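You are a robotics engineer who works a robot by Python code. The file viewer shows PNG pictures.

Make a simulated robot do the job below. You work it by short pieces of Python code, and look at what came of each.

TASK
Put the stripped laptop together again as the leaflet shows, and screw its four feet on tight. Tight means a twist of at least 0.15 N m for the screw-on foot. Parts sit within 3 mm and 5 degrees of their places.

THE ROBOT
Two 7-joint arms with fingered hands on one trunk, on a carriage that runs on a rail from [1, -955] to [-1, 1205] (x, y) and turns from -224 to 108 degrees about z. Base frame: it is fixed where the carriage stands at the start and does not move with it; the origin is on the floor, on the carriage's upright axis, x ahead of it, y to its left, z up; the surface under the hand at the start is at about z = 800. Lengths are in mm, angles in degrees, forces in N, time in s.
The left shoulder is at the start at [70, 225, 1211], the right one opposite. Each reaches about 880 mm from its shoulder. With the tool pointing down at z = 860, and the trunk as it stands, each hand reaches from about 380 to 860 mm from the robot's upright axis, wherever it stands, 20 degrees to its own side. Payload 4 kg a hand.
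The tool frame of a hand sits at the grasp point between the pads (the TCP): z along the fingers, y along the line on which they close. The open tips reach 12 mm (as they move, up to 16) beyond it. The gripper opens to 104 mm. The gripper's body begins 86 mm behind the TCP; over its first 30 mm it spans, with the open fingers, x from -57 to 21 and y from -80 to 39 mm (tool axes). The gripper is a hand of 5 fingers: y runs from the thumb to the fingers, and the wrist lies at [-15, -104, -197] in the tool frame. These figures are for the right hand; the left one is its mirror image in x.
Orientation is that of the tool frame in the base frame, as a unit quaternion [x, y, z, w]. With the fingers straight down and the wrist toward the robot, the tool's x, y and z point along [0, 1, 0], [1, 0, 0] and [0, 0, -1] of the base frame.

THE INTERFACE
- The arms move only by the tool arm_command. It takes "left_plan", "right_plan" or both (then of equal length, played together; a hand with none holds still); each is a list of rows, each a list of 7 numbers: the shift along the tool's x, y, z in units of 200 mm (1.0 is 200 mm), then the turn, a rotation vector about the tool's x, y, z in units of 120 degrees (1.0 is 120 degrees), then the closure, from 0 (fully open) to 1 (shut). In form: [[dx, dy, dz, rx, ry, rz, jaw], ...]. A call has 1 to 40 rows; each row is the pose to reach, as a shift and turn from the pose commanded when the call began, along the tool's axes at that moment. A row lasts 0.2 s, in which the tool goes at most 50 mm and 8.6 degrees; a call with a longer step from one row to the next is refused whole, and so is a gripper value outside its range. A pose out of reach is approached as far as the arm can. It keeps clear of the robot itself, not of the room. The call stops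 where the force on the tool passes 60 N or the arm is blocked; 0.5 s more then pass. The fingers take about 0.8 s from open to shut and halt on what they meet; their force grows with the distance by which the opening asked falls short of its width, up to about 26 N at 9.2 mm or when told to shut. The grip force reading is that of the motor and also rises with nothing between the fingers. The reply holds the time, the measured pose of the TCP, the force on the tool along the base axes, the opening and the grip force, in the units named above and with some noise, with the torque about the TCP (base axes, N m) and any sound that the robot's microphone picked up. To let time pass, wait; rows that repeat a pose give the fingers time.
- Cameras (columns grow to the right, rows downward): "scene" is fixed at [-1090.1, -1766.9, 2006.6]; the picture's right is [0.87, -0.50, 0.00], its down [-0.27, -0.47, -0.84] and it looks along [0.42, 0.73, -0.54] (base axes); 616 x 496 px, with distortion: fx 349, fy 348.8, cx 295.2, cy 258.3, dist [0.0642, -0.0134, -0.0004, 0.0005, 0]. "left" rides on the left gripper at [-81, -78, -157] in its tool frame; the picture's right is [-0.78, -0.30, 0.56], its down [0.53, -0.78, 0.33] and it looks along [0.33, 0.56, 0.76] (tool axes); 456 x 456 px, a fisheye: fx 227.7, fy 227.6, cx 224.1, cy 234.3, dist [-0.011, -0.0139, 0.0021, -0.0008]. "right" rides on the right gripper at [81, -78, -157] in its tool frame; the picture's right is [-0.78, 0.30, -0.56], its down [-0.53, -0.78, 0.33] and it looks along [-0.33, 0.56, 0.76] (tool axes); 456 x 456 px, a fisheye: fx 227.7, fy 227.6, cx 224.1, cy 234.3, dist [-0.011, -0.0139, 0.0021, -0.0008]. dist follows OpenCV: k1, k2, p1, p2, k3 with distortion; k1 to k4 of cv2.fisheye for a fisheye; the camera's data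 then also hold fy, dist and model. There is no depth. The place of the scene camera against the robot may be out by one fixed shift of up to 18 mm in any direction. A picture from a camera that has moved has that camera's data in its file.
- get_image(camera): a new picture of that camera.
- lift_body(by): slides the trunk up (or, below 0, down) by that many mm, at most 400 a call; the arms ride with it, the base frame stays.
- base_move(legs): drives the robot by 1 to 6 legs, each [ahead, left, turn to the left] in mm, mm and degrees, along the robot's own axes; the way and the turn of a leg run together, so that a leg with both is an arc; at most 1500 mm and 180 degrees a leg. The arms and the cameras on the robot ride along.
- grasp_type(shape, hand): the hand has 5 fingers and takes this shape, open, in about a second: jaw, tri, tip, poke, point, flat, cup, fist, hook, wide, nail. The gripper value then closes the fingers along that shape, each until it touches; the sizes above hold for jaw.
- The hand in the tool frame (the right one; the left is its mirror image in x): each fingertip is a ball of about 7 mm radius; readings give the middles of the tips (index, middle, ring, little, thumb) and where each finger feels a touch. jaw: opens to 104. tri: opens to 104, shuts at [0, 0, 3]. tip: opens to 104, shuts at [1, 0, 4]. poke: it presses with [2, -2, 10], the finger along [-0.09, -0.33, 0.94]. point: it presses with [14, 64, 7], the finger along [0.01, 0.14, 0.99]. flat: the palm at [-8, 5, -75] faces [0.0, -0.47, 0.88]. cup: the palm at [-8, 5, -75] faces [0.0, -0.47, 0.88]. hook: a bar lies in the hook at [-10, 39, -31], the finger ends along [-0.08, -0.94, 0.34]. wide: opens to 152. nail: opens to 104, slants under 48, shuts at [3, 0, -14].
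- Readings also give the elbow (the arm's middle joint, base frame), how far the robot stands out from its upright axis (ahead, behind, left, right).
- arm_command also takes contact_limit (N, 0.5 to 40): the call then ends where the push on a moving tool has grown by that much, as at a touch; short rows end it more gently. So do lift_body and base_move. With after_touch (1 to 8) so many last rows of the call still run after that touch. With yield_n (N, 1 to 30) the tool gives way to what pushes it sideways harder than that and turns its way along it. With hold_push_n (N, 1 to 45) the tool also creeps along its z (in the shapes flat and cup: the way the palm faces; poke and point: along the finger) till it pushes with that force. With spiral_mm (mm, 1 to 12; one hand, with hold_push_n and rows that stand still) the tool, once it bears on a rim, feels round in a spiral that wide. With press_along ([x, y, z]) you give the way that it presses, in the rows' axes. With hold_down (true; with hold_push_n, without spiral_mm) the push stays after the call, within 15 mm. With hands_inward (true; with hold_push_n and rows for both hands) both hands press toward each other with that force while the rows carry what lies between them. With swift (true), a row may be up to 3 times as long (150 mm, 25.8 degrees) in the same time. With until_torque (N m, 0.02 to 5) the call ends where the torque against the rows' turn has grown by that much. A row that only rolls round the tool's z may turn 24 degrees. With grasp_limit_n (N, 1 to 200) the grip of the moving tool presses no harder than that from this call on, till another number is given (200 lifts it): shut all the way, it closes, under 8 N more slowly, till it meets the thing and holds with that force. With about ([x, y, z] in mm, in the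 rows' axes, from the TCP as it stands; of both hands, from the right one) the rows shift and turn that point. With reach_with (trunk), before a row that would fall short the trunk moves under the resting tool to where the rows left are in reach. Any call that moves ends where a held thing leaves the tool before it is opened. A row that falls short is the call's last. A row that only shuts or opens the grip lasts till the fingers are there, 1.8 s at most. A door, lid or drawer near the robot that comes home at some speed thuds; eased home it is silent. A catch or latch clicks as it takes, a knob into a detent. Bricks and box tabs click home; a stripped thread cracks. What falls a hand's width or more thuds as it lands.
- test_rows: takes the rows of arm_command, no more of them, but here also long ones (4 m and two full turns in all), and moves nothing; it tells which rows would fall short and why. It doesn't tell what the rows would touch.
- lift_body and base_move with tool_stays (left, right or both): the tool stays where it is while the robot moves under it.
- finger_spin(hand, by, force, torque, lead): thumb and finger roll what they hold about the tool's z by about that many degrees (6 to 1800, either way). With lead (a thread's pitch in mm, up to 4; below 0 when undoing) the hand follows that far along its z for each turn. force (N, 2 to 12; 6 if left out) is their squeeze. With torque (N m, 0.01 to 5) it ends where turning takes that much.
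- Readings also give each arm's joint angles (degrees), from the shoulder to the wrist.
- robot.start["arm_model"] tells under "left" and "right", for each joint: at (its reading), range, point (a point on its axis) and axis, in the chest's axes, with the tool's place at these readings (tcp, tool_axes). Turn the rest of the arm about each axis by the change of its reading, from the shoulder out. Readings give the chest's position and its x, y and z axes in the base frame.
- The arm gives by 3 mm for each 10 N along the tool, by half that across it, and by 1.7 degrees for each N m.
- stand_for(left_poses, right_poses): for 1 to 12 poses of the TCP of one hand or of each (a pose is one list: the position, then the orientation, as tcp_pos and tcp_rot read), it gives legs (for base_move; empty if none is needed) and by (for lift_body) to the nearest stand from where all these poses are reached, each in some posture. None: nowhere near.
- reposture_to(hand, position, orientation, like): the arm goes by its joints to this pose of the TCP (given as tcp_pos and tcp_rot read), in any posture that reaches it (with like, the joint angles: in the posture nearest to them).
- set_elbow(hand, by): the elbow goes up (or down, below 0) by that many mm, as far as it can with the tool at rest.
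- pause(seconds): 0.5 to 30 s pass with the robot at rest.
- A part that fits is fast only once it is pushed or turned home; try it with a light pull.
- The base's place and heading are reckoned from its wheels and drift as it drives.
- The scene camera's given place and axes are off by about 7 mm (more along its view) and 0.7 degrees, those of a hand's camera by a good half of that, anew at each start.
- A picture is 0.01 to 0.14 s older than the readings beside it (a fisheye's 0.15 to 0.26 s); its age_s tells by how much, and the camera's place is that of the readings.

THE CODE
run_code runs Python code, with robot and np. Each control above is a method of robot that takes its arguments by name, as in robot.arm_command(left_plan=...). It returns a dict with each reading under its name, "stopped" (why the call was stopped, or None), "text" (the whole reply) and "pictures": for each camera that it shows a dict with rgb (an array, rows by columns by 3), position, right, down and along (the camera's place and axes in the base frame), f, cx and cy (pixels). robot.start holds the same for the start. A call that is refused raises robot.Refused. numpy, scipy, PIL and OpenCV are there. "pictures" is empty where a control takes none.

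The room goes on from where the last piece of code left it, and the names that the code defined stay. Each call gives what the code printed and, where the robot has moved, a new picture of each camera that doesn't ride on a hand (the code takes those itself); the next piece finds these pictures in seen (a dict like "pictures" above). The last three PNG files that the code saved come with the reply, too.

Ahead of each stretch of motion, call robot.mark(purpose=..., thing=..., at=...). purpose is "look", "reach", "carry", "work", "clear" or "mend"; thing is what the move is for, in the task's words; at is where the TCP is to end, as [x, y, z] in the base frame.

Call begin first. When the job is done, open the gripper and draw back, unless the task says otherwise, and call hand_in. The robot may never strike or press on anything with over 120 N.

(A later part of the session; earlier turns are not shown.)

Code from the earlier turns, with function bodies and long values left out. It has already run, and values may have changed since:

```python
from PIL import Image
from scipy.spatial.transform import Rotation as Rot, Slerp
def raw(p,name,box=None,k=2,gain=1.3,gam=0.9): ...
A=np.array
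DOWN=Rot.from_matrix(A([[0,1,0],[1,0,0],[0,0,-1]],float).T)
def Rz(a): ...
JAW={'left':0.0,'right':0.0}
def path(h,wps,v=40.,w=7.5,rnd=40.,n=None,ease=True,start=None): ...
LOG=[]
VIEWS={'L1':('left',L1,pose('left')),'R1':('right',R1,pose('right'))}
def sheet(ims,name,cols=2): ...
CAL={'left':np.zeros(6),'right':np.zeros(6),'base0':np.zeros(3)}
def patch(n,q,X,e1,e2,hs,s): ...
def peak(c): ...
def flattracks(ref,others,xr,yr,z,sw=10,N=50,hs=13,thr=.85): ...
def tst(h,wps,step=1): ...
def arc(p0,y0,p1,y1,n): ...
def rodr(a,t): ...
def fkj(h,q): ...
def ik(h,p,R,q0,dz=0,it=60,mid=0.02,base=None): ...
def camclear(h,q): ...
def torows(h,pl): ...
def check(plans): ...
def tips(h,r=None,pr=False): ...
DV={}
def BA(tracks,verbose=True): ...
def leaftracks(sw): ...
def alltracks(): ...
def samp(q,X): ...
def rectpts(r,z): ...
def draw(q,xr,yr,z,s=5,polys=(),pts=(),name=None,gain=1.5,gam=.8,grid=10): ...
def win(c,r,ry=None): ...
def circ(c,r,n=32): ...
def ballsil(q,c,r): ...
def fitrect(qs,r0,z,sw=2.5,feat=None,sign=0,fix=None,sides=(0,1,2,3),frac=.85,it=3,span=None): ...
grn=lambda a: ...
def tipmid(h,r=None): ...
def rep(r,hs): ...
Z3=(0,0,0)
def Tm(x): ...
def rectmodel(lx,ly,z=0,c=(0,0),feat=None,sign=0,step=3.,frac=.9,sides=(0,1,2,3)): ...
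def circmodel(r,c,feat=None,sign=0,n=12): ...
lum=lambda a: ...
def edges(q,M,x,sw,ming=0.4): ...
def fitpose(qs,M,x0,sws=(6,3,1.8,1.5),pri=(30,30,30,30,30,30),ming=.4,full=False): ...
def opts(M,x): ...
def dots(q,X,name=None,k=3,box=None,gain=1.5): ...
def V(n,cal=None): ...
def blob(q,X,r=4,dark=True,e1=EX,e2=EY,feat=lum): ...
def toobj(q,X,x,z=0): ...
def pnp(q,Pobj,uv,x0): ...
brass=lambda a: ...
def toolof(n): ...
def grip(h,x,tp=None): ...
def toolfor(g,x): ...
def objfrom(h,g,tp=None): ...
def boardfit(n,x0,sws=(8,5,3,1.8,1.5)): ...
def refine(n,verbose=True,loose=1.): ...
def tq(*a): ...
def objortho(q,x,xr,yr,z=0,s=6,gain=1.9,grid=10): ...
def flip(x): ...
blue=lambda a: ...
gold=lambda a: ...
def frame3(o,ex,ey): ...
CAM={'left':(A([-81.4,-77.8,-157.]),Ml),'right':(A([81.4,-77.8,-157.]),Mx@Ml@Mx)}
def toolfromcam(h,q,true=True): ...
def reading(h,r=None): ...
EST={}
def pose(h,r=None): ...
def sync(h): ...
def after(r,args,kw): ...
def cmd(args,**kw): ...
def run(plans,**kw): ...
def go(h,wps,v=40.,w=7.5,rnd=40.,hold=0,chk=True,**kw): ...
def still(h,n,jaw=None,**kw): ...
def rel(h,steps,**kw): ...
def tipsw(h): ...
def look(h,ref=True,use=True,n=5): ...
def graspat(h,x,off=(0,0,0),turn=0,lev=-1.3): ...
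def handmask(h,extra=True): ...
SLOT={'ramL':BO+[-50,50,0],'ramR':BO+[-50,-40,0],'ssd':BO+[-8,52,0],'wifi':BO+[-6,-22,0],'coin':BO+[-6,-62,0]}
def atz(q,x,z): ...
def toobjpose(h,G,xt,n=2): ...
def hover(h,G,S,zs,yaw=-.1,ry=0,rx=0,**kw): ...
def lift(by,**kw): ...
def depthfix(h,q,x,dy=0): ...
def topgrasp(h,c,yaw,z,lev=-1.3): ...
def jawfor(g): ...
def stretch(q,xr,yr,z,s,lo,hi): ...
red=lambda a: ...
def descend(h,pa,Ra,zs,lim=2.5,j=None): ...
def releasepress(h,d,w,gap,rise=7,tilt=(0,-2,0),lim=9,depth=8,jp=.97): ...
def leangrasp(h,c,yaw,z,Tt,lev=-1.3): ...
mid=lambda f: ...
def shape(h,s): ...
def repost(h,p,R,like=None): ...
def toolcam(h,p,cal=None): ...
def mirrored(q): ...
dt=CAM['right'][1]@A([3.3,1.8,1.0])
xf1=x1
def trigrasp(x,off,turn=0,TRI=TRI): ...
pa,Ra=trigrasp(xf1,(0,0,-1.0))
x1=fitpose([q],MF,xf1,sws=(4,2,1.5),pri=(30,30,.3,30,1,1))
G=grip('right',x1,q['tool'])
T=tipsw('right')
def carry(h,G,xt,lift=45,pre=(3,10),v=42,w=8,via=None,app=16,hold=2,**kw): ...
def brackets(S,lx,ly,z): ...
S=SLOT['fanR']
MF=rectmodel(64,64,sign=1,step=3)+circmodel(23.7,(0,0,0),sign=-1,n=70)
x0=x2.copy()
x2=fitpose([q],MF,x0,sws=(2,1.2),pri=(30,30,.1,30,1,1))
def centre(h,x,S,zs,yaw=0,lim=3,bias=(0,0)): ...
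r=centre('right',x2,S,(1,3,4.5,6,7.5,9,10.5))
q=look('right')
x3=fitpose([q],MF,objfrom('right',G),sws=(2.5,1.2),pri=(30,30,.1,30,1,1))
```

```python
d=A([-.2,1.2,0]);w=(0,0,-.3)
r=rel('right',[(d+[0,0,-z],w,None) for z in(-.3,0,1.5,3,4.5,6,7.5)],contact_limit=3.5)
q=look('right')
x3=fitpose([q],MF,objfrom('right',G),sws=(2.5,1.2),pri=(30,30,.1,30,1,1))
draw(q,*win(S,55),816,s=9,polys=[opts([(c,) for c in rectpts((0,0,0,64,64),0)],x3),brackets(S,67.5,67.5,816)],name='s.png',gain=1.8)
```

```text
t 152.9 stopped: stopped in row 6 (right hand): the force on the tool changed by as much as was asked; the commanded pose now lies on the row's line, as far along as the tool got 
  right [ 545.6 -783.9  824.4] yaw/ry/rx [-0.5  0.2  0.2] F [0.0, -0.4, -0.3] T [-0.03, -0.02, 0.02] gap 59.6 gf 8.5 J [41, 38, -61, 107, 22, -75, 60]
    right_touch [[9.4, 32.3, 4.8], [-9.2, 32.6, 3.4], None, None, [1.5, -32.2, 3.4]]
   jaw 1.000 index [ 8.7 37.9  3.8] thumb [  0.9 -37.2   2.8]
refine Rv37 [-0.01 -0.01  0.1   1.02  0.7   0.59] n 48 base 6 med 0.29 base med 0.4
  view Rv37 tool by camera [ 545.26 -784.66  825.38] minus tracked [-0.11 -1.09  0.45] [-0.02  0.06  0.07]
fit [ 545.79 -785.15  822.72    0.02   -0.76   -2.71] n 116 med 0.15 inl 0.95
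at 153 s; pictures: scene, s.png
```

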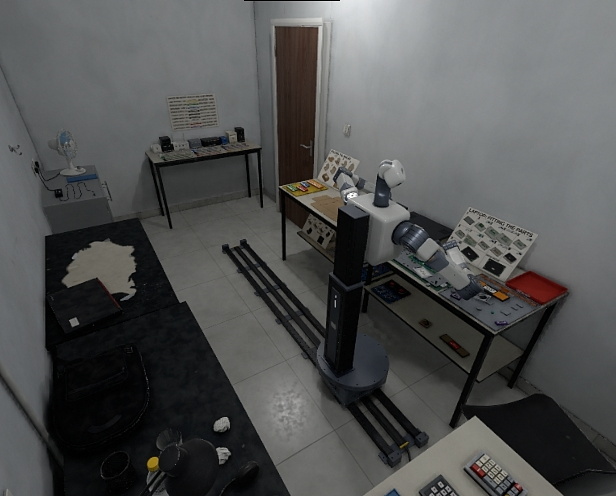

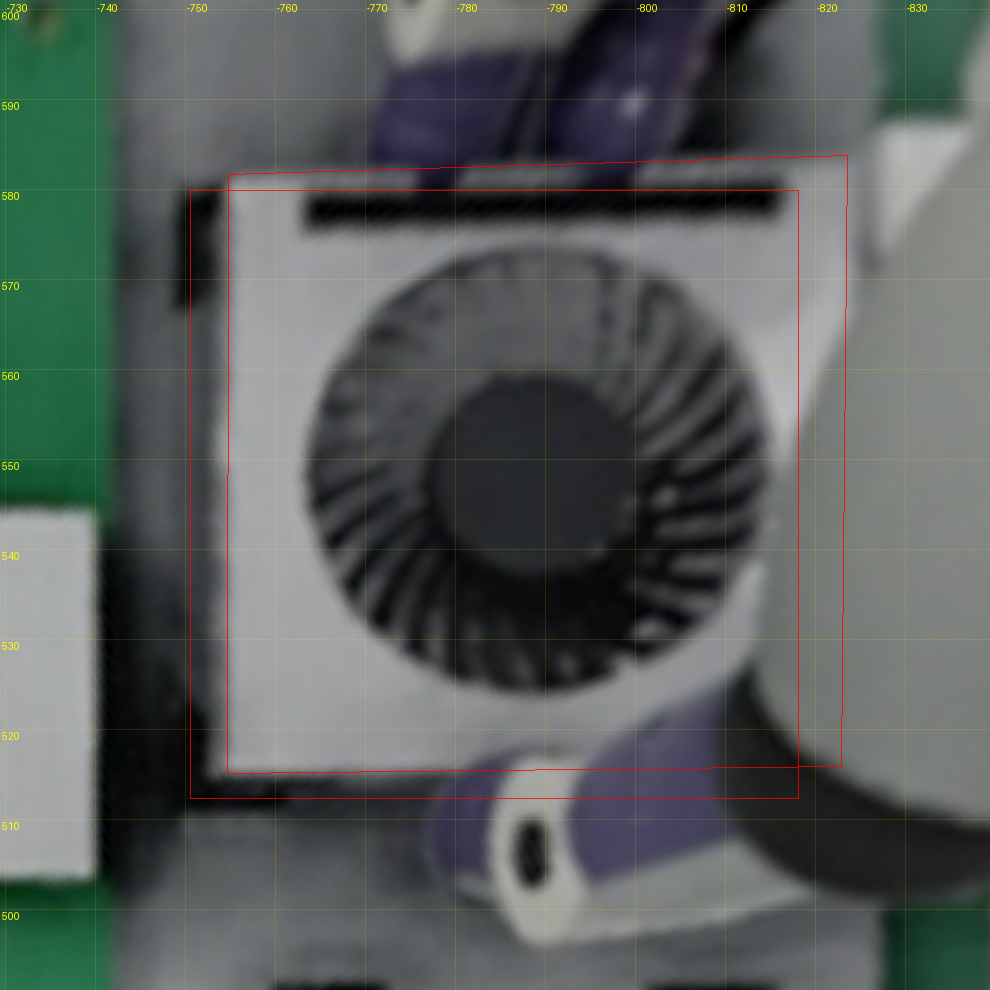

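```python
import inspect
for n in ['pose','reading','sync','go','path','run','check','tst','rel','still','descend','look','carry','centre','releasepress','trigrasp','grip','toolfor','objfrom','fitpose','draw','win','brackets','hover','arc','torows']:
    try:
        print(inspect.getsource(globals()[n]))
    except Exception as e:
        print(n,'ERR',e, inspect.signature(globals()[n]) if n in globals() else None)
```

```text
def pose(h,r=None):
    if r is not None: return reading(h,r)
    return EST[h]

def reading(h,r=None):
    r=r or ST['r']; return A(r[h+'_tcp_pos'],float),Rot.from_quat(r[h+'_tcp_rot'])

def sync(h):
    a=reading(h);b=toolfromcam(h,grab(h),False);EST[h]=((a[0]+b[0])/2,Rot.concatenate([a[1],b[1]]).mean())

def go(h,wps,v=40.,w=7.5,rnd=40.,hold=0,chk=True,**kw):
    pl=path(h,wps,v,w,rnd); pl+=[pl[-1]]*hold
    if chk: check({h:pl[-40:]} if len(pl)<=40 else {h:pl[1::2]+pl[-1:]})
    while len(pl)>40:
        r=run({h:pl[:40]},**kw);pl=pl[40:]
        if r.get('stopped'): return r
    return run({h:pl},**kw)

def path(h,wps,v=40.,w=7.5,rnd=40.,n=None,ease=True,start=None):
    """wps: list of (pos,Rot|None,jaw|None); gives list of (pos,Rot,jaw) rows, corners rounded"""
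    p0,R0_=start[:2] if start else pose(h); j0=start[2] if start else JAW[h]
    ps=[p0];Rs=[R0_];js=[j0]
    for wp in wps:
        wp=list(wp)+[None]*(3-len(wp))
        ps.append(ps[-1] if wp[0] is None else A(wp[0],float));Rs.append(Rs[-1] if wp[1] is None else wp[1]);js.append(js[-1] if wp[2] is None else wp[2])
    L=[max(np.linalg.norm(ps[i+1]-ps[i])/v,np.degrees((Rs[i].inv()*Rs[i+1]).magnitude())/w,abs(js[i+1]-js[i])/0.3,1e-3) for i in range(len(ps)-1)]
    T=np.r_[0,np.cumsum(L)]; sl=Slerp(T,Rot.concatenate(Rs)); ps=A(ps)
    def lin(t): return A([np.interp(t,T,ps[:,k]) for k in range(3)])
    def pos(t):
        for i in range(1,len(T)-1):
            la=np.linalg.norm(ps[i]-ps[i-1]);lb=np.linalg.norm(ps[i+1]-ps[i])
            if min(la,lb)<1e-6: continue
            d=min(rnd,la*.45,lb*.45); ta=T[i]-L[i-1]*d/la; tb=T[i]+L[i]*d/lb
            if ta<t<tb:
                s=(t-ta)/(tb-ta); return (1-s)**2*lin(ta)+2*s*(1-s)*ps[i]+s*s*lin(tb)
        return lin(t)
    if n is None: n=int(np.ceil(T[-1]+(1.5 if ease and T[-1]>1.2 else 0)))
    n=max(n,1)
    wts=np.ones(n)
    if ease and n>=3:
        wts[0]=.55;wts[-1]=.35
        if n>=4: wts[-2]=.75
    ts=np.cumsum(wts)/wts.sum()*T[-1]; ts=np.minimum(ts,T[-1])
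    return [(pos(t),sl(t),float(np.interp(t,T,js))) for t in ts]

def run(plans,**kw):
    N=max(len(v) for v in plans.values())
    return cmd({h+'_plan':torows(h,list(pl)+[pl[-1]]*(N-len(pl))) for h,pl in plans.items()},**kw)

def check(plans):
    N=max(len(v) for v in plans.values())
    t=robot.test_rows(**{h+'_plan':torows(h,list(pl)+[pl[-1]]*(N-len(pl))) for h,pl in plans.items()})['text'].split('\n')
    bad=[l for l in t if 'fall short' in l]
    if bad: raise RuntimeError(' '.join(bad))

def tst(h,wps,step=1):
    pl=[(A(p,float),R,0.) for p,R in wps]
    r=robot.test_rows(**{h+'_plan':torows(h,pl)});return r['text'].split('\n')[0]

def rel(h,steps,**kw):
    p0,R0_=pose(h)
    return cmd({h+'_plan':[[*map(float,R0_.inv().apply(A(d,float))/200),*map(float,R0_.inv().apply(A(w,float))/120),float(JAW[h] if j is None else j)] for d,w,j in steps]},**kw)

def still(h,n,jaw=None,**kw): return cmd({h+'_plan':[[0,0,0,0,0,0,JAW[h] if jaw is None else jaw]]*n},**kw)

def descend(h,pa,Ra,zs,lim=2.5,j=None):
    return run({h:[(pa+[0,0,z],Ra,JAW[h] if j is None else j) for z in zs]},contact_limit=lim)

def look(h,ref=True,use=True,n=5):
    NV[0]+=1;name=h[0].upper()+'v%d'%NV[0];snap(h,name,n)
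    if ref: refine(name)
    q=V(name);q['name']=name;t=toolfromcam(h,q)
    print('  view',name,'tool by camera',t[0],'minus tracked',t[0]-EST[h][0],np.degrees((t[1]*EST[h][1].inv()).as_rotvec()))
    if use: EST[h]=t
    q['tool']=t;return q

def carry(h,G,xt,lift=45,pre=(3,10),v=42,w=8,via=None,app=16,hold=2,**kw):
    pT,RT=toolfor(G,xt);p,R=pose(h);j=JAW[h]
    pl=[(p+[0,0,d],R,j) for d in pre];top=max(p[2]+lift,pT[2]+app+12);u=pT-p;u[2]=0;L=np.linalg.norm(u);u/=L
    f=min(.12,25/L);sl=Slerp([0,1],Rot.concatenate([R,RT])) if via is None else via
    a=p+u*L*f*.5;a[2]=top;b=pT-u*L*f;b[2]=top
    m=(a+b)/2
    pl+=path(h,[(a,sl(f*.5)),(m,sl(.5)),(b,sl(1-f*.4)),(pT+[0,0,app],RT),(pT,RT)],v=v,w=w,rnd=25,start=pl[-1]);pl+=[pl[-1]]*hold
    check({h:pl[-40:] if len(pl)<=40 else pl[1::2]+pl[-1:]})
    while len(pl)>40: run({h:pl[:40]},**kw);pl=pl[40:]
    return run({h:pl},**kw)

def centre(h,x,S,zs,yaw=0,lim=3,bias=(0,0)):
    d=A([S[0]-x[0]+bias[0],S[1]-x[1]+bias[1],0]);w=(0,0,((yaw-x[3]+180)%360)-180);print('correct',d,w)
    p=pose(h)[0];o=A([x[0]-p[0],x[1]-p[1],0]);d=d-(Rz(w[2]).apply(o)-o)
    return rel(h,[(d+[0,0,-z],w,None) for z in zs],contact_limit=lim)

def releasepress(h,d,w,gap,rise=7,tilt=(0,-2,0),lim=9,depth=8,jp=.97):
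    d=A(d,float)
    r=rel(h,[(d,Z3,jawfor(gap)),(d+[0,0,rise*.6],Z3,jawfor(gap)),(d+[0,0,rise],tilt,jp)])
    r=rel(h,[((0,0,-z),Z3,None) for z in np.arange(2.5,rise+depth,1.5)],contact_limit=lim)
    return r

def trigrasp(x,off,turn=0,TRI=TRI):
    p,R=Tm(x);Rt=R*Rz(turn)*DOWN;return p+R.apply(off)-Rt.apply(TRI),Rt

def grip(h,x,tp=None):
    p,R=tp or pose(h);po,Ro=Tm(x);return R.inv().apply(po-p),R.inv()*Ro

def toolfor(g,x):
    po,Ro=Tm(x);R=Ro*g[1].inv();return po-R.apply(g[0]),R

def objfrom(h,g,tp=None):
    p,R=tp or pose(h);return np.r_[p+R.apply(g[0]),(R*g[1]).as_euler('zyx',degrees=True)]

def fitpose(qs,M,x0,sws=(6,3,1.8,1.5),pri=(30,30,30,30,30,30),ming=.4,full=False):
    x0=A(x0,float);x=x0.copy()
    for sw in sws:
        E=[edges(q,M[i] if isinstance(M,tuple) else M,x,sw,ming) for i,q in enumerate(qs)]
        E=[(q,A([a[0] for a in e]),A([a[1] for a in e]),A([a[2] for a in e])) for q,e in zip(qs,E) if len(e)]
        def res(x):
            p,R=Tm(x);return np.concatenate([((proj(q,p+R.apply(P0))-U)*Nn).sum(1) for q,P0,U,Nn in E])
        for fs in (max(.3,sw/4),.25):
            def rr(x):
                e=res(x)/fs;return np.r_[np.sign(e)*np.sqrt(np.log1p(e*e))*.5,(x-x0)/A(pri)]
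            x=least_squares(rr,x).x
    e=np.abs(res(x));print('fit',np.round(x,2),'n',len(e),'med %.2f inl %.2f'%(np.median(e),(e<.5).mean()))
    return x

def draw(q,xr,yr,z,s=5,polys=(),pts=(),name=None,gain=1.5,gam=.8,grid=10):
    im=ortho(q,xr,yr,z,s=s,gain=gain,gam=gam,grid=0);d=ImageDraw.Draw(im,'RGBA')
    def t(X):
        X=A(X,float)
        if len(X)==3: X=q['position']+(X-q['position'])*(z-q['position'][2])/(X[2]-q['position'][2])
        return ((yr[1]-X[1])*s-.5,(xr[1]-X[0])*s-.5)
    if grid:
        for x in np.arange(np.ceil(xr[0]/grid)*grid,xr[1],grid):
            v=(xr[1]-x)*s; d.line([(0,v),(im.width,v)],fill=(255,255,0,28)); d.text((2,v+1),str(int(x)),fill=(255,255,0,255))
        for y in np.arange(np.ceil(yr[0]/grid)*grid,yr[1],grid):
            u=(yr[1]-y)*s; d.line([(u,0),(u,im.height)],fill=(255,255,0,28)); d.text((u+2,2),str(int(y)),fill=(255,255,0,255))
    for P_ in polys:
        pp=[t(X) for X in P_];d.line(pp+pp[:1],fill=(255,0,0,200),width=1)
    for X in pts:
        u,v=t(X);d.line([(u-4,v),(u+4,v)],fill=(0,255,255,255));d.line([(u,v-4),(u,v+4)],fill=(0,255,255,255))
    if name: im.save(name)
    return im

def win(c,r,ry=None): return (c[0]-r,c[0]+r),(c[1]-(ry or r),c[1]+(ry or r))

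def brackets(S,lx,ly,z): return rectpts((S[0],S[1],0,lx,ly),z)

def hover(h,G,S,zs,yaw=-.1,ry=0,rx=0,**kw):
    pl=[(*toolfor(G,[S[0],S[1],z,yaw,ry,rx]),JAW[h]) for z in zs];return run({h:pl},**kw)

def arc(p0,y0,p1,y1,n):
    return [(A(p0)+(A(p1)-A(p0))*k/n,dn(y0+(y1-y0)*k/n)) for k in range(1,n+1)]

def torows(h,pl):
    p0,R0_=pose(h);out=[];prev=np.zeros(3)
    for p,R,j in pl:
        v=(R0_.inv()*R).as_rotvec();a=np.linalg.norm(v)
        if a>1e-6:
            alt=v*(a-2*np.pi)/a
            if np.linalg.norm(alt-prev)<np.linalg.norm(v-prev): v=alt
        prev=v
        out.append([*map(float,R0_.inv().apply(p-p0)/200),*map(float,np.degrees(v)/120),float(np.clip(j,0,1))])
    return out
at 153 s; pictures: none, as the robot has not moved
```

```python
q=look('right',use=False)
print(pose('right')[0],reading('right')[0],q['tool'][0])
x=fitpose([q],MF,x3,sws=(3,1.8,1.5))
draw(q,*win((546,-784),60),816,s=7,polys=[opts(x,rectpts((0,0,0,64,64),0))] if False else [],name='a.png')
Image.fromarray(q['rgb']).resize((912,912)).save('b.png')
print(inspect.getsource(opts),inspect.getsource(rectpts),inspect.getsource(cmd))
print(SLOT)
```

```text
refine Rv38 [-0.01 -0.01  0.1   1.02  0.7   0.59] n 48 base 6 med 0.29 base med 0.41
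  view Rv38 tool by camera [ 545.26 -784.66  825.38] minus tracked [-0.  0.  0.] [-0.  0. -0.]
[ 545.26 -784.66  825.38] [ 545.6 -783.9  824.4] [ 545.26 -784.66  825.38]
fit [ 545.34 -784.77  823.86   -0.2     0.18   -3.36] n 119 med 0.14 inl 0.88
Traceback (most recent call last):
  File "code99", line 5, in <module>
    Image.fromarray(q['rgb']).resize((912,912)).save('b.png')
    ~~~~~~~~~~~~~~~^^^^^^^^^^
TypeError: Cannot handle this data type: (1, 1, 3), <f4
at 153 s; pictures: a.png
```

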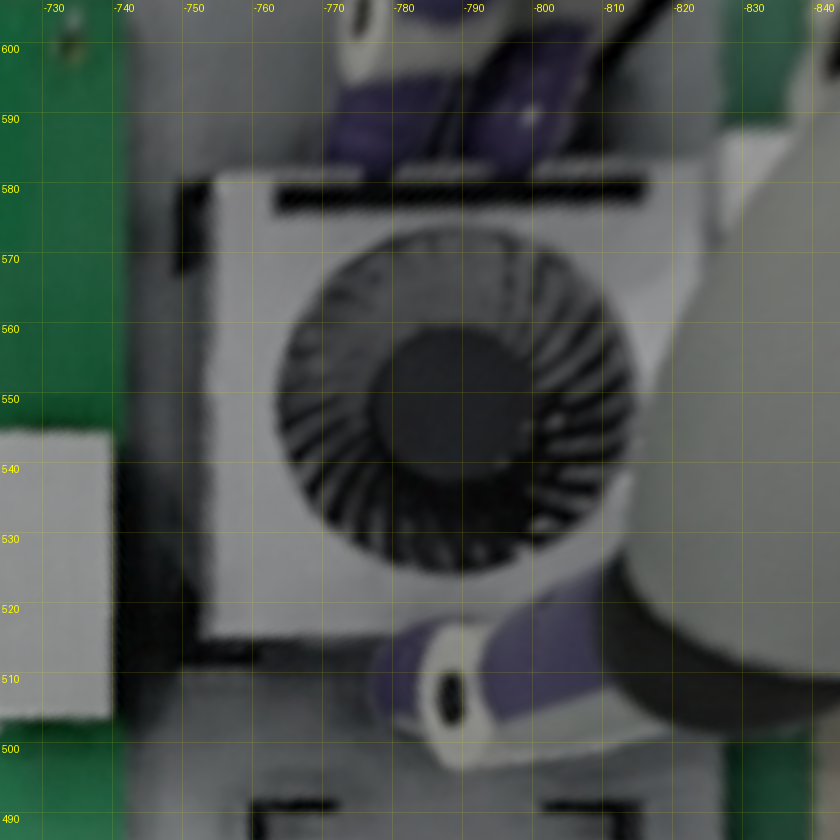

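```python
robot.mark(purpose='carry',thing='fan',at=[546,-783.3,821])
r=rel('right',[((0.2,0.5,1.5),Z3,None),((0.5,2.0,1.5),Z3,None),((0.5,1.8,0.5),Z3,None)])
r=rel('right',[((0,0,-z),Z3,None) for z in (1.5,3,4.5,6,7)],contact_limit=4)
print(r['text'][:900])
robot.pause(seconds=0.5)
q=look('right')
x4=fitpose([q],MF,x3+[0.5,1.3,-2,0,0,0],sws=(4,3,1.8,1.5))
draw(q,*win((546,-784),60),816,s=7,name='a.png')
```

```text
t 153.7 stopped: None 
  right [ 545.9 -781.8  824.7] yaw/ry/rx [-0.5  0.3  0.2] F [-1.3, -0.7, 0.2] T [0.02, 0.01, -0.01] gap 59.6 gf 9.4 J [41, 37, -61, 107, 22, -76, 60]
    right_touch [[9.2, 31.7, 4.0], [-9.5, 32.2, 3.9], None, None, [-0.5, -32.2, 3.3]]
   jaw 1.000 index [ 8.7 37.9  3.8] thumb [  0.1 -37.    3.1]
t 154.9 stopped: stopped in row 3 (right hand): the force on the tool changed by as much as was asked; the commanded pose now lies on the row's line, as far along as the tool got 
  right [ 545.7 -781.5  824.8] yaw/ry/rx [-0.5  0.2  0.2] F [-1.1, 0.2, 0.7] T [-0.02, -0.06, 0.03] gap 59.3 gf 9.3 J [41, 37, -61, 107, 22, -76, 60]
    right_touch [[8.8, 31.9, 2.9], [-10.4, 33.0, 7.5], None, None, [0.6, -32.0, 2.9]]
   jaw 1.000 index [ 8.7 37.9  3.8] thumb [  0.1 -37.    3.1]
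clock: 154.9
left_tcp_pos: [501.7, -318.5, 901.9]
left_tcp_rot: [0.992, 0.128, 0.0, 0.0]
left_wrist_force: [-0.1, -0.9, 0.7]
left_torque: [0.0, 0.01, 0.02]
left_finger_gap: 52.2
left_grasp_force: 0.0
left_shape: nail
left_fingertips: [[0.4, 32.9, -11.5], [9.4, -2.8, -46.9], [24.9, -6.8, -56.3], [36.5, -8.7, -61.8], [0.0, -33.6, -11.6]]
left_joint angles: [106.7, 67.2, -131.6, 96.0, -45.8, 44.6, 106.8]
left_elbow: [223.8, -103.4, 1238.0]
right_tcp_pos: [545.7, -781.5, 824.8]
right_tcp_rot: [0.71, 0.704, 0.0, -0.002]
right_wrist_force: [-1.1, 0.2, 0.7]
right_torque: [-0.02, -0.06, 0.03]
right_finger_gap: 59.3
right_grasp_force: 9.3
right_shape: tri
right_fingertips: [[8.7, 37.9, 3.8], [-9.0, 37.3, 4.3], [-25.6, -4.0, -65.6], [-37.2, -5.3, -71.0], [0.1, -37.0, 3.1]]
right_touch: [[8.8, 31.9, 2.9], [-10.4, 33.0, 7.5], -, -, [0.6, -32.0, 2.9]]
right_joint angles: [40.6, 37.2, -60.8, 106.9, 21
refine Rv39 [-0.08  0.02  0.05  0.66  0.32  0.89] n 49 base 6 med 0.27 base med 0.38
  view Rv39 tool by camera [ 545.38 -782.5   825.77] minus tracked [ 0.19 -0.93  0.28] [0.01 0.04 0.1 ]
fit [ 545.4  -782.83  824.15   -0.19    0.7    -0.3 ] n 118 med 0.15 inl 0.86
at 155 s; pictures: scene, a.png
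```

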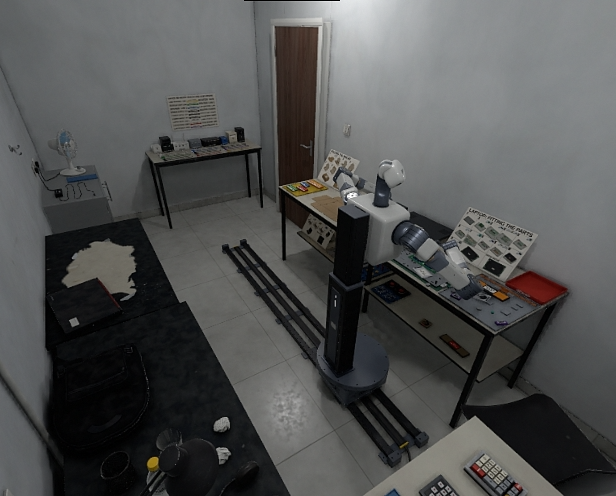

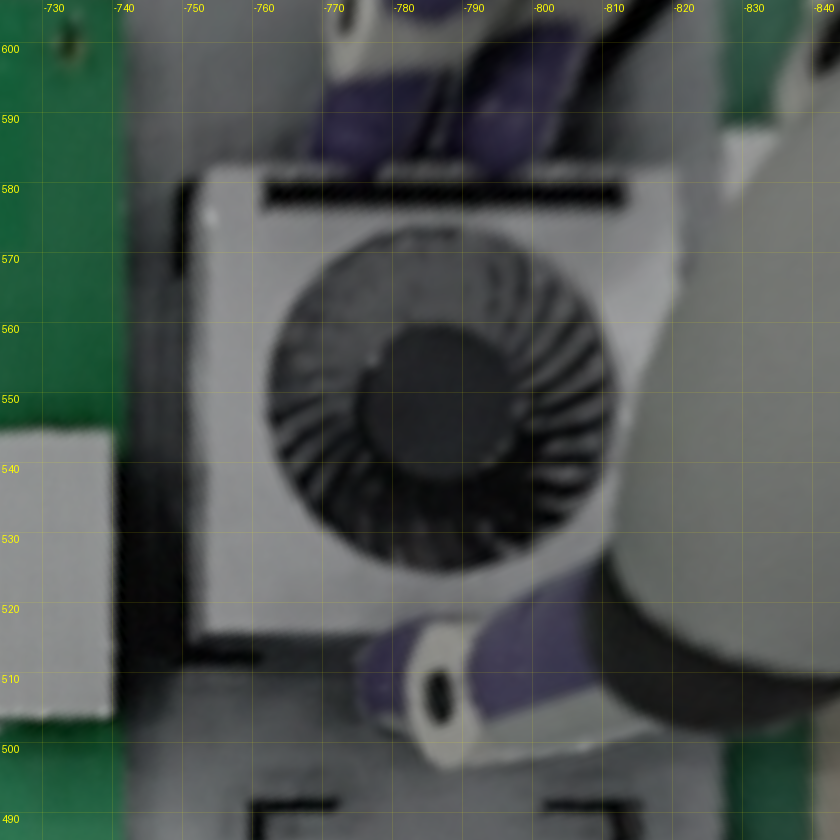

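```python
robot.mark(purpose='carry',thing='fan',at=[545.8,-783.8,821])
r=rel('right',[((0.15*k,y,0),Z3,None) for k,y in enumerate((-0.3,-0.6,-0.9,-1.2))]+[((0.45,-1.2,0),Z3,None)]*3,hold_push_n=4)
print([l for l in r['text'].split('\n') if 'heard' in l or 'push' in l])
q=look('right')
x5=fitpose([q],MF,x4+[0.3,-1,-2,0,0,0],sws=(4,3,1.8,1.5))
draw(q,*win((546,-784),60),816,s=7,name='a.png')
```

```text
t 156.9 stopped: None 
  right [ 546.1 -781.8  824.5] yaw/ry/rx [-0.2 -0.1  0.2] F [-1.5, 1.1, 3.9] T [-0.04, -0.08, 0.08] gap 59.3 gf 9.0 J [41, 37, -61, 107, 22, -75, 59]
    right_mean force [-1.68, 1.62, 3.53]
    right_touch [[8.8, 31.7, 4.1], [-9.7, 33.8, 8.5], None, None, [0.5, -31.7, 3.2]]
   jaw 1.000 index [ 8.7 37.9  3.8] thumb [  0.  -38.3   3.3]
[]
refine Rv40 [ 0.01 -0.04 -0.1   1.6   0.96  0.86] n 50 base 6 med 0.28 base med 0.45
  view Rv40 tool by camera [ 545.82 -782.74  825.42] minus tracked [-0.04 -1.52  0.43] [ 0.    0.04 -0.05]
fit [ 545.86 -783.32  823.31   -0.1     0.22   -0.12] n 118 med 0.15 inl 0.91
at 157 s; pictures: scene, a.png
```

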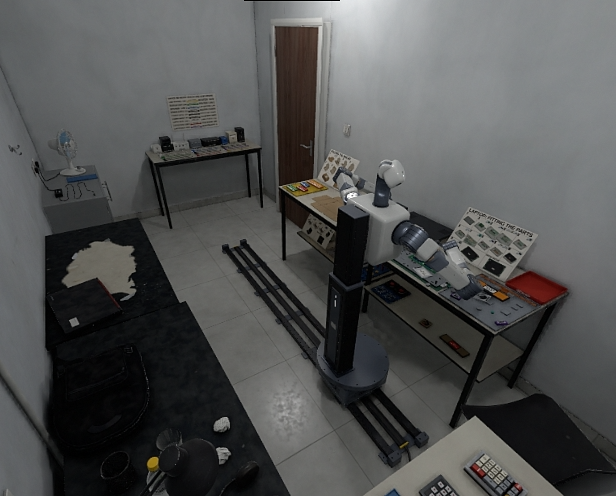

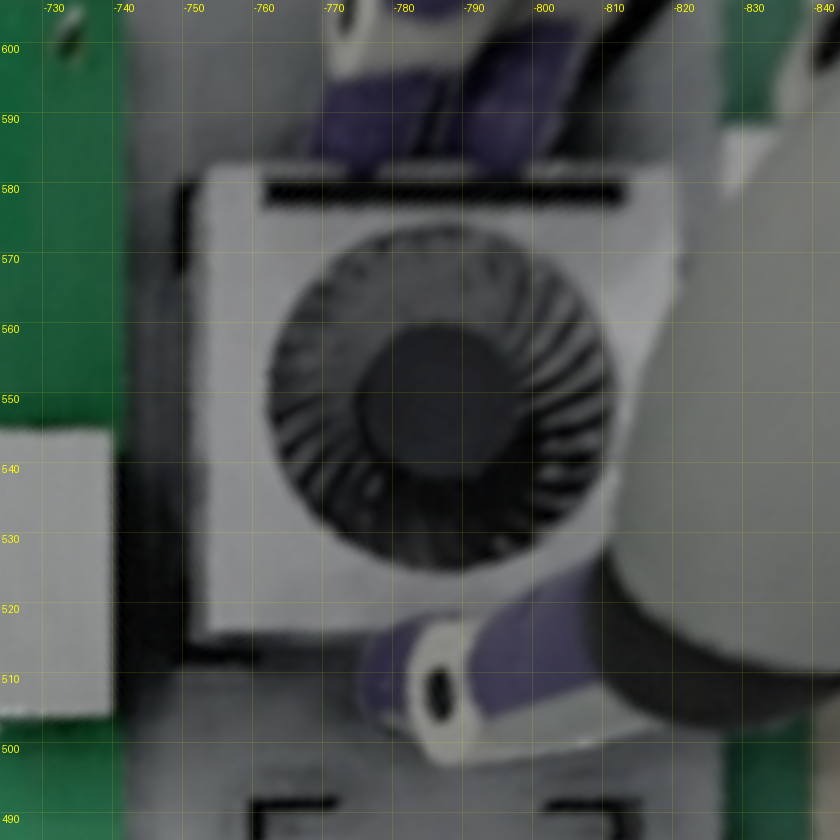

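```python
print(list(VIEWS.keys()))
ims=[]
for n in ['R2','R4','R5','Rv32','Rv33','Rv34']:
    try:
        qq=V(n);print(n,qq['position'])
        ims.append(draw(qq,(500,630),(-845,-725),814,s=4,gain=2))
    except Exception as e: print(n,e)
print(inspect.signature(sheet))
W=sum(i.width for i in ims[:3]);H=ims[0].height*2
S_=Image.new('RGB',(W,H))
for k,i in enumerate(ims): S_.paste(i,((k%3)*i.width,(k//3)*i.height))
S_.save('a.png')
```

```text
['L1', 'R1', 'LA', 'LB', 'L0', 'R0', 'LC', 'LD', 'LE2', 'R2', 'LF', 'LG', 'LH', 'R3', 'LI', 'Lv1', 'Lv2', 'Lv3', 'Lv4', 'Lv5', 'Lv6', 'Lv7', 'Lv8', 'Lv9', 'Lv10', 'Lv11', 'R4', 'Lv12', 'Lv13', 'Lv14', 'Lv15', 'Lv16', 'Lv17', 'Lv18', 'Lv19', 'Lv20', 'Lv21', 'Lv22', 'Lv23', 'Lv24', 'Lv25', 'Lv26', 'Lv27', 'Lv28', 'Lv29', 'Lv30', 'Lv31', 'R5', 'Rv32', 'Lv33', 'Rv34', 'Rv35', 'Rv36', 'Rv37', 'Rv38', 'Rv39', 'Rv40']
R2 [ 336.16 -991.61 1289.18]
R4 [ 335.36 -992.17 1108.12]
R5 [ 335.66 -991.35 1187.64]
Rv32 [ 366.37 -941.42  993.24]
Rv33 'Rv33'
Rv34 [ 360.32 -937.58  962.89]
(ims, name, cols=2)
at 157 s; pictures: a.png
```

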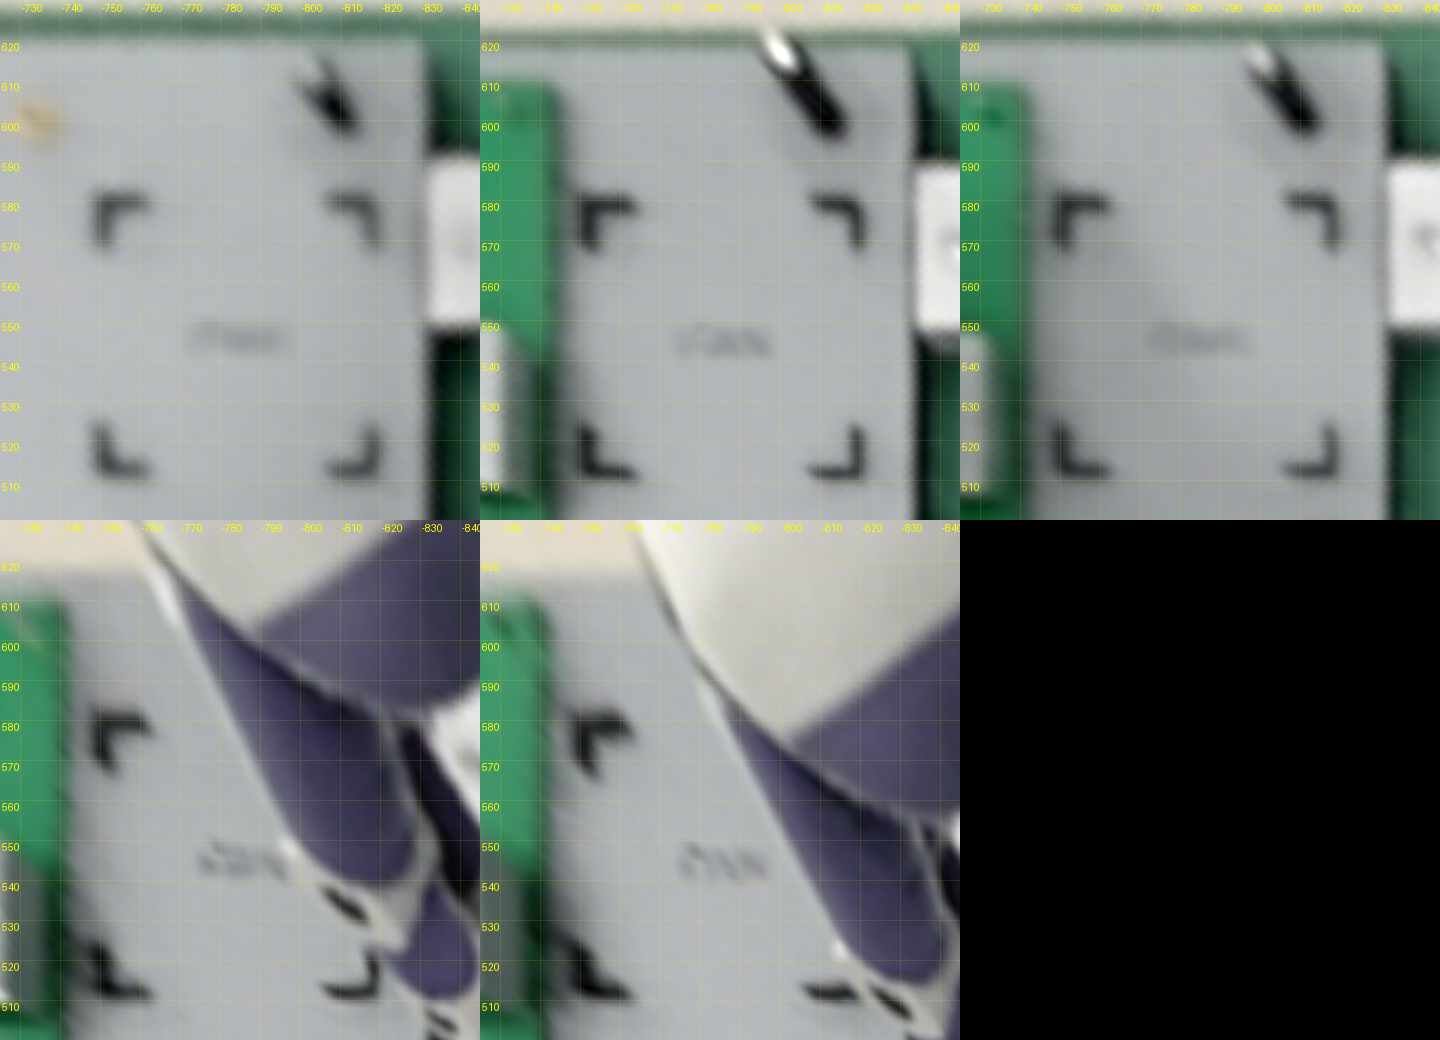

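```python
robot.mark(purpose='carry',thing='fan',at=[545.8,-783.6,826])
r=rel('right',[((0,-0.3,1.2),Z3,None),((0,-0.3,1.2),Z3,0.3),((0,-0.3,5),Z3,0.3),((0,-0.3,12),Z3,0.3),((0,-0.3,13),Z3,0.55),((0,-0.3,13),Z3,0.55)])
print([l for l in r['text'].split('\n') if 'heard' in l])
q=look('right')
x6=fitpose([q],MF,x5+[0,0,-3,0,0,0],sws=(4,3,1.8,1.5))
draw(q,*win((546,-784),60),816,s=7,name='a.png')
```

```text
! tracked [ 545.82 -783.04  838.42] read [ 548.  -782.   835.5]
t 159.2 stopped: None 
  right [ 548.  -782.   835.5] yaw/ry/rx [-0.3  0.3  0.2] F [-0.2, -0.5, 0.3] T [0.0, -0.02, -0.05] gap 49.7 gf 5.4 J [41, 38, -60, 108, 23, -77, 59]
   jaw 0.550 index [ 9.2 31.8  4.5] thumb [  0.1 -31.7   3.1]
[]
refine Rv41 [ 0.12 -0.01  0.06  1.99  1.48  0.72] n 52 base 7 med 0.27 base med 0.46
  view Rv41 tool by camera [ 546.32 -784.04  836.62] minus tracked [ 0.51 -1.   -1.8 ] [-0.02  0.36 -0.24]
fit [ 545.13 -783.15  822.23    0.13   -0.43    0.55] n 136 med 0.14 inl 0.82
at 159 s; pictures: scene, a.png
```

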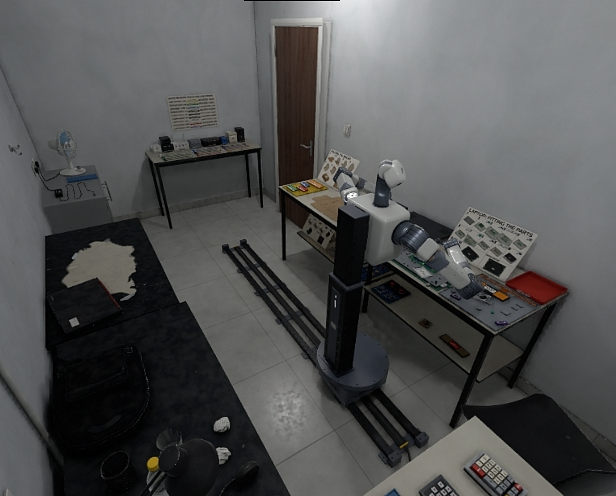

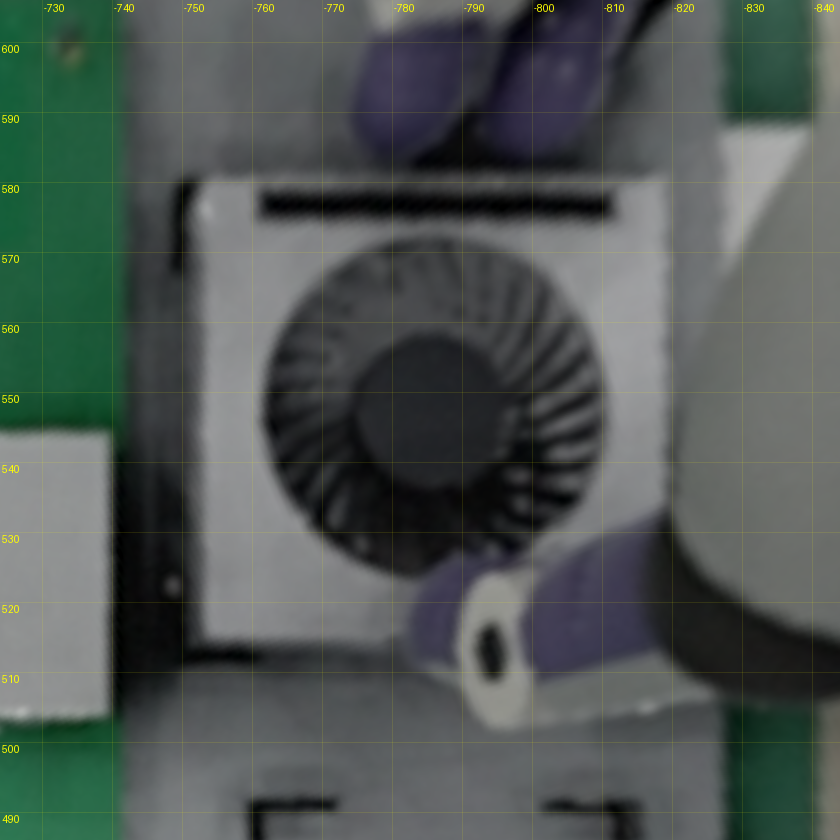

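```python
robot.mark(purpose='work',thing='fan',at=[545.8,-783.6,832])
r=rel('right',[((-0.7,0.5,0.8),Z3,0.68),((-0.7,0.5,0.8),Z3,0.68)])
r=rel('right',[((0,0,-z),Z3,None) for z in np.arange(1.5,12,1.5)],contact_limit=10)
print([l for l in r['text'].split('\n') if 'heard' in l])
q=look('right')
x7=fitpose([q],MF,x6+[0,0,-1,0,0,0],sws=(4,3,1.8,1.5))
draw(q,*win((546,-784),60),816,s=7,name='a.png')
```

```text
t 160.1 stopped: None 
  right [ 545.5 -781.4  837.8] yaw/ry/rx [-0.3  0.3  0.2] F [-0.4, 0.4, 0.1] T [-0.01, -0.03, 0.03] gap 32.3 gf 0.2 J [41, 38, -60, 108, 23, -77, 59]
   jaw 0.680 index [ 7.7 21.6  3.7] thumb [  0.  -21.2   2.2]
t 162.2 stopped: stopped in row 7 (right hand): the force on the tool changed by as much as was asked; the commanded pose now lies on the row's line, as far along as the tool got 
  right [ 547.4 -781.8  833.3] yaw/ry/rx [-0.5 -0.   0.5] F [0.4, -0.3, 3.4] T [-0.01, 0.08, 0.02] gap 32.1 gf 0.2 J [41, 37, -60, 108, 22, -76, 59]
    right_touch [None, None, None, None, [4.6, -28.7, 11.3]]
   jaw 0.680 index [ 8.6 24.3  3.8] thumb [  0.6 -25.2   2.3]
[]
refine Rv42 [ 0.06 -0.09  0.01  1.    0.43  1.33] n 53 base 7 med 0.26 base med 0.35
  view Rv42 tool by camera [ 546.51 -782.62  833.79] minus tracked [-0.15 -1.28 -0.  ] [-0.05  0.05 -0.04]
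fit [ 545.28 -782.94  822.25    0.39   -0.66    0.27] n 118 med 0.18 inl 0.70
at 162 s; pictures: scene, a.png
```

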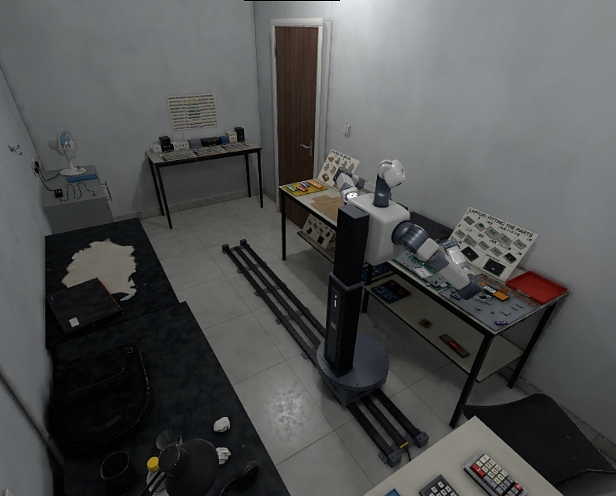

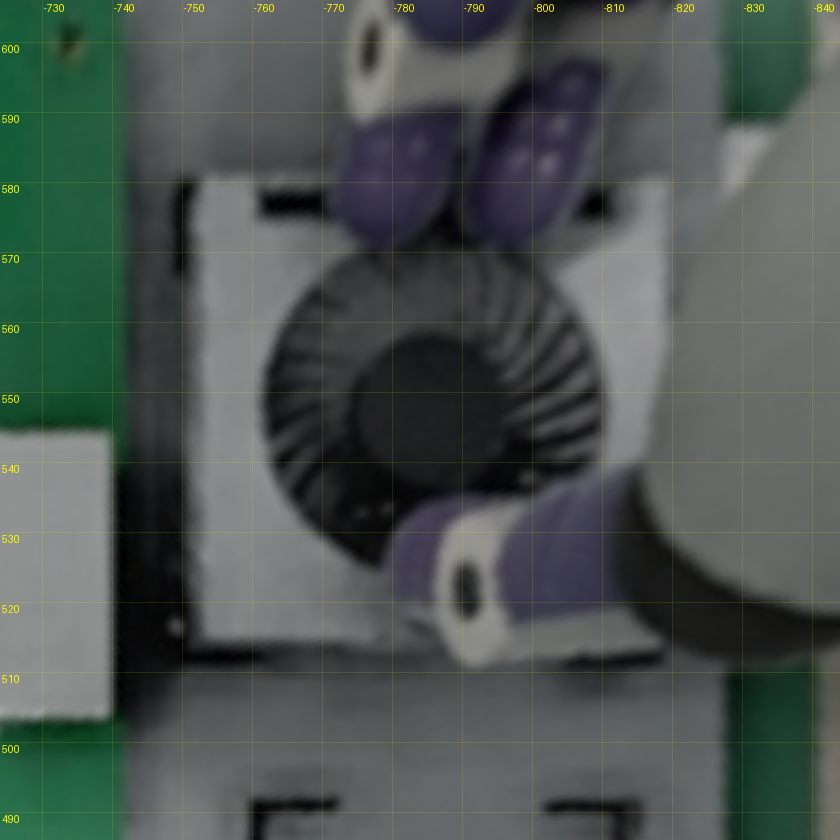

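```python
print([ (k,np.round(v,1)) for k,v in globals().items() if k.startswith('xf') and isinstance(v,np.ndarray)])
ql=look('left',use=False)
x8=fitpose([q,ql],MF,x7,sws=(3,1.8,1.5))
sheet([draw(ql,*win((546,-784),60),820,s=6,gain=2),draw(q,*win((546,-784),60),820,s=6,gain=2)],'a.png')
for l in LOG[-3:]: print(str(l)[:300])
print([str(l)[:200] for l in LOG if 'snap' in str(l)][:10])
```

```text
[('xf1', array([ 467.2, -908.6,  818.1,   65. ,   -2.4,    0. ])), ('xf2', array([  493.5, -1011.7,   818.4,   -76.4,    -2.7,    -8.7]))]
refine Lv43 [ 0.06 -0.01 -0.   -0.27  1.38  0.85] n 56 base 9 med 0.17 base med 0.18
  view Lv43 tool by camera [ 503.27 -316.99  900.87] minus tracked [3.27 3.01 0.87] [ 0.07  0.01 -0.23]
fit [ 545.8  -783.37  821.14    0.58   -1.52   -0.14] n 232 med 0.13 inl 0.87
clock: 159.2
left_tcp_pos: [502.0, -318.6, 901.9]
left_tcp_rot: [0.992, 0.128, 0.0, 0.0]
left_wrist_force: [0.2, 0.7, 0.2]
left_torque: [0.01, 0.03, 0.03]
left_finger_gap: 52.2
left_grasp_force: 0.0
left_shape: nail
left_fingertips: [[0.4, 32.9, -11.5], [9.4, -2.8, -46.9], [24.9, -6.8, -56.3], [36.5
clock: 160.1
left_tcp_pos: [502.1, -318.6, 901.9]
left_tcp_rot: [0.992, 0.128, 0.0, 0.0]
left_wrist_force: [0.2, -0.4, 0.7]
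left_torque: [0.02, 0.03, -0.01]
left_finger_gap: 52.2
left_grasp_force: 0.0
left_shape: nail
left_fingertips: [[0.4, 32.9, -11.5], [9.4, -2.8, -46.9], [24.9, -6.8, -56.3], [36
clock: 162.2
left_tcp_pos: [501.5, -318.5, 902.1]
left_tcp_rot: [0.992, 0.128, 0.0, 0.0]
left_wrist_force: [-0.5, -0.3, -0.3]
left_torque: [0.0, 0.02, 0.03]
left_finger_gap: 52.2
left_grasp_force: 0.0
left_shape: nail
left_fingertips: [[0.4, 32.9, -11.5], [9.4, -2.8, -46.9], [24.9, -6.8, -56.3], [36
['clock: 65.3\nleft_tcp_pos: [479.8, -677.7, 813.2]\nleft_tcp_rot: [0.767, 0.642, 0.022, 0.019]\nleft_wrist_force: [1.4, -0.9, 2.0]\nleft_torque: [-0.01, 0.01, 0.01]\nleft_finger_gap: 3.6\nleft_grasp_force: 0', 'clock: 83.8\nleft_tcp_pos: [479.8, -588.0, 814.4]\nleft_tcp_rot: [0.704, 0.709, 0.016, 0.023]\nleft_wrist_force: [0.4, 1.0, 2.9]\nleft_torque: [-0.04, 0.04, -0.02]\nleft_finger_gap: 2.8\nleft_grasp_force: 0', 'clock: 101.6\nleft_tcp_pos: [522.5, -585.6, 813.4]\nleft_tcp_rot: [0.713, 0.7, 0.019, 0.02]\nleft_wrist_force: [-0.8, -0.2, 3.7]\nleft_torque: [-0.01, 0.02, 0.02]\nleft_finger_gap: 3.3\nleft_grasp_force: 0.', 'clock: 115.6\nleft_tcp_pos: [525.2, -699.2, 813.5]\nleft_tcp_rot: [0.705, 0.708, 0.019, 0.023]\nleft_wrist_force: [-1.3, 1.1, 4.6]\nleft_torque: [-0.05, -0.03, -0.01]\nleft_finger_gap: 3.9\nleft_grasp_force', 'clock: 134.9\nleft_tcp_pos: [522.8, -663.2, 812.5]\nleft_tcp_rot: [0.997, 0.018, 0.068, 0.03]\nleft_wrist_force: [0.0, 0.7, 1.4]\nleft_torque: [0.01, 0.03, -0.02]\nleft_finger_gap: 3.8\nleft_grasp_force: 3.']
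at 162 s; pictures: a.png
```

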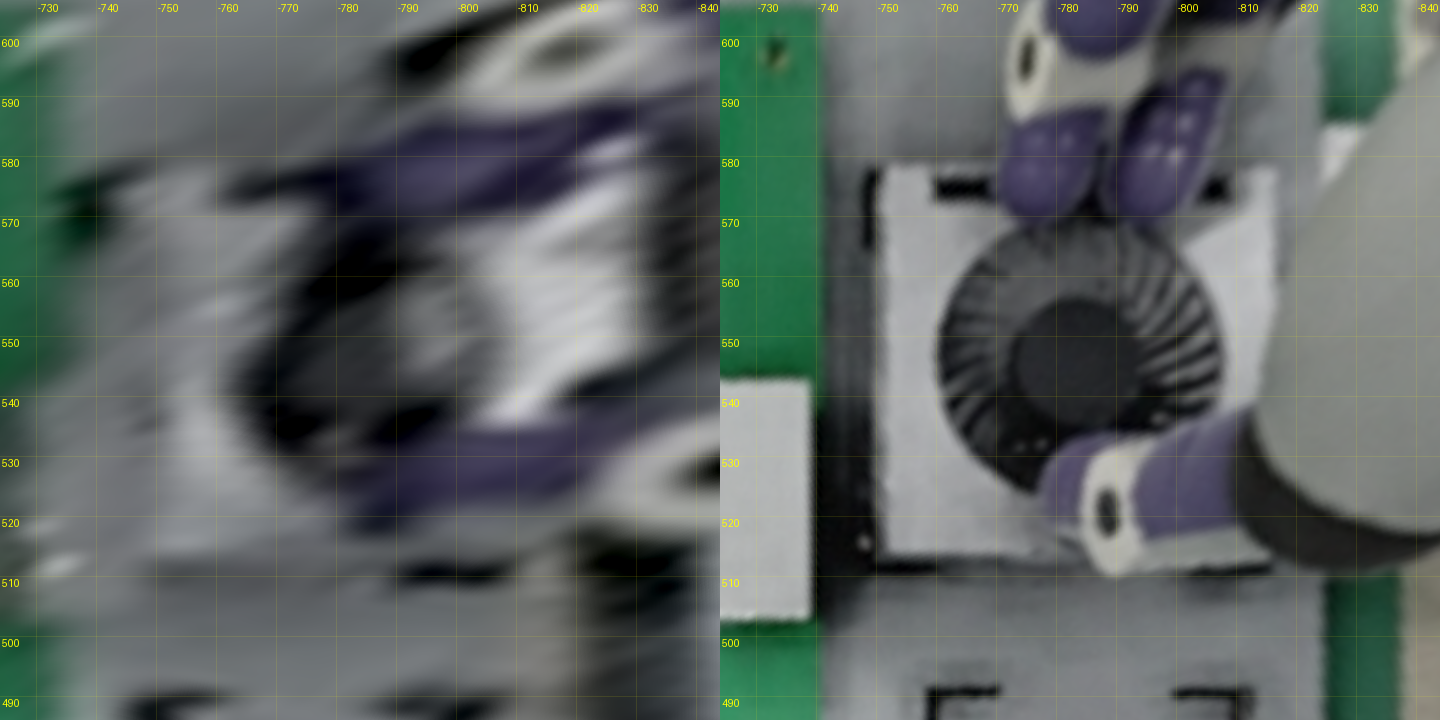

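```python
r=rel('right',[((0,0,2.5),Z3,0.75),((-0.7,-0.7,2.5),Z3,0.92),((-0.7,-0.7,2.5),Z3,0.92)])
r=rel('right',[((0,0,-z),Z3,None) for z in np.arange(2,15,1.5)],contact_limit=17)
print([l for l in r['text'].split('\n') if 'heard' in l])
q=look('right')
x7=fitpose([q],MF,x7+[0,0,-1,0,0,0],sws=(4,3,1.8,1.5))
draw(q,*win((546,-784),60),816,s=7,name='a.png')
```

```text
t 164.0 stopped: None 
  right [ 546.7 -784.2  834.3] yaw/ry/rx [-0.5  0.3  0.2] F [0.3, 0.5, -0.3] T [0.03, 0.02, -0.02] gap 8.8 gf 0.0 J [41, 37, -60, 108, 22, -77, 59]
   jaw 0.920 index [8.1 9.2 3.2] thumb [ 1.1 -5.8  0.9]
t 166.4 stopped: stopped in row 9 (right hand): the force on the tool changed by as much as was asked; the commanded pose now lies on the row's line, as far along as the tool got 
  right [ 546.7 -783.   834. ] yaw/ry/rx [-0.5  0.3  0.2] F [-0.6, -0.2, 1.9] T [0.03, 0.0, -0.04] gap 8.8 gf 0.1 J [41, 37, -60, 107, 22, -76, 59]
    right_touch [[4.8, 14.1, 11.9], None, None, None, [5.4, -14.8, 12.0]]
   jaw 0.920 index [ 9.2 11.3  4.3] thumb [  0.7 -11.5   2.7]
[]
refine Rv44 [0.11 0.11 0.11 2.07 0.31 1.68] n 53 base 7 med 0.28 base med 0.38
  view Rv44 tool by camera [ 547.26 -783.45  833.32] minus tracked [ 0.73 -1.36 -0.57] [0.06 0.14 0.05]
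fit [ 545.05 -782.61  822.76   -0.01    0.02    0.69] n 117 med 0.18 inl 0.79
at 166 s; pictures: scene, a.png
```

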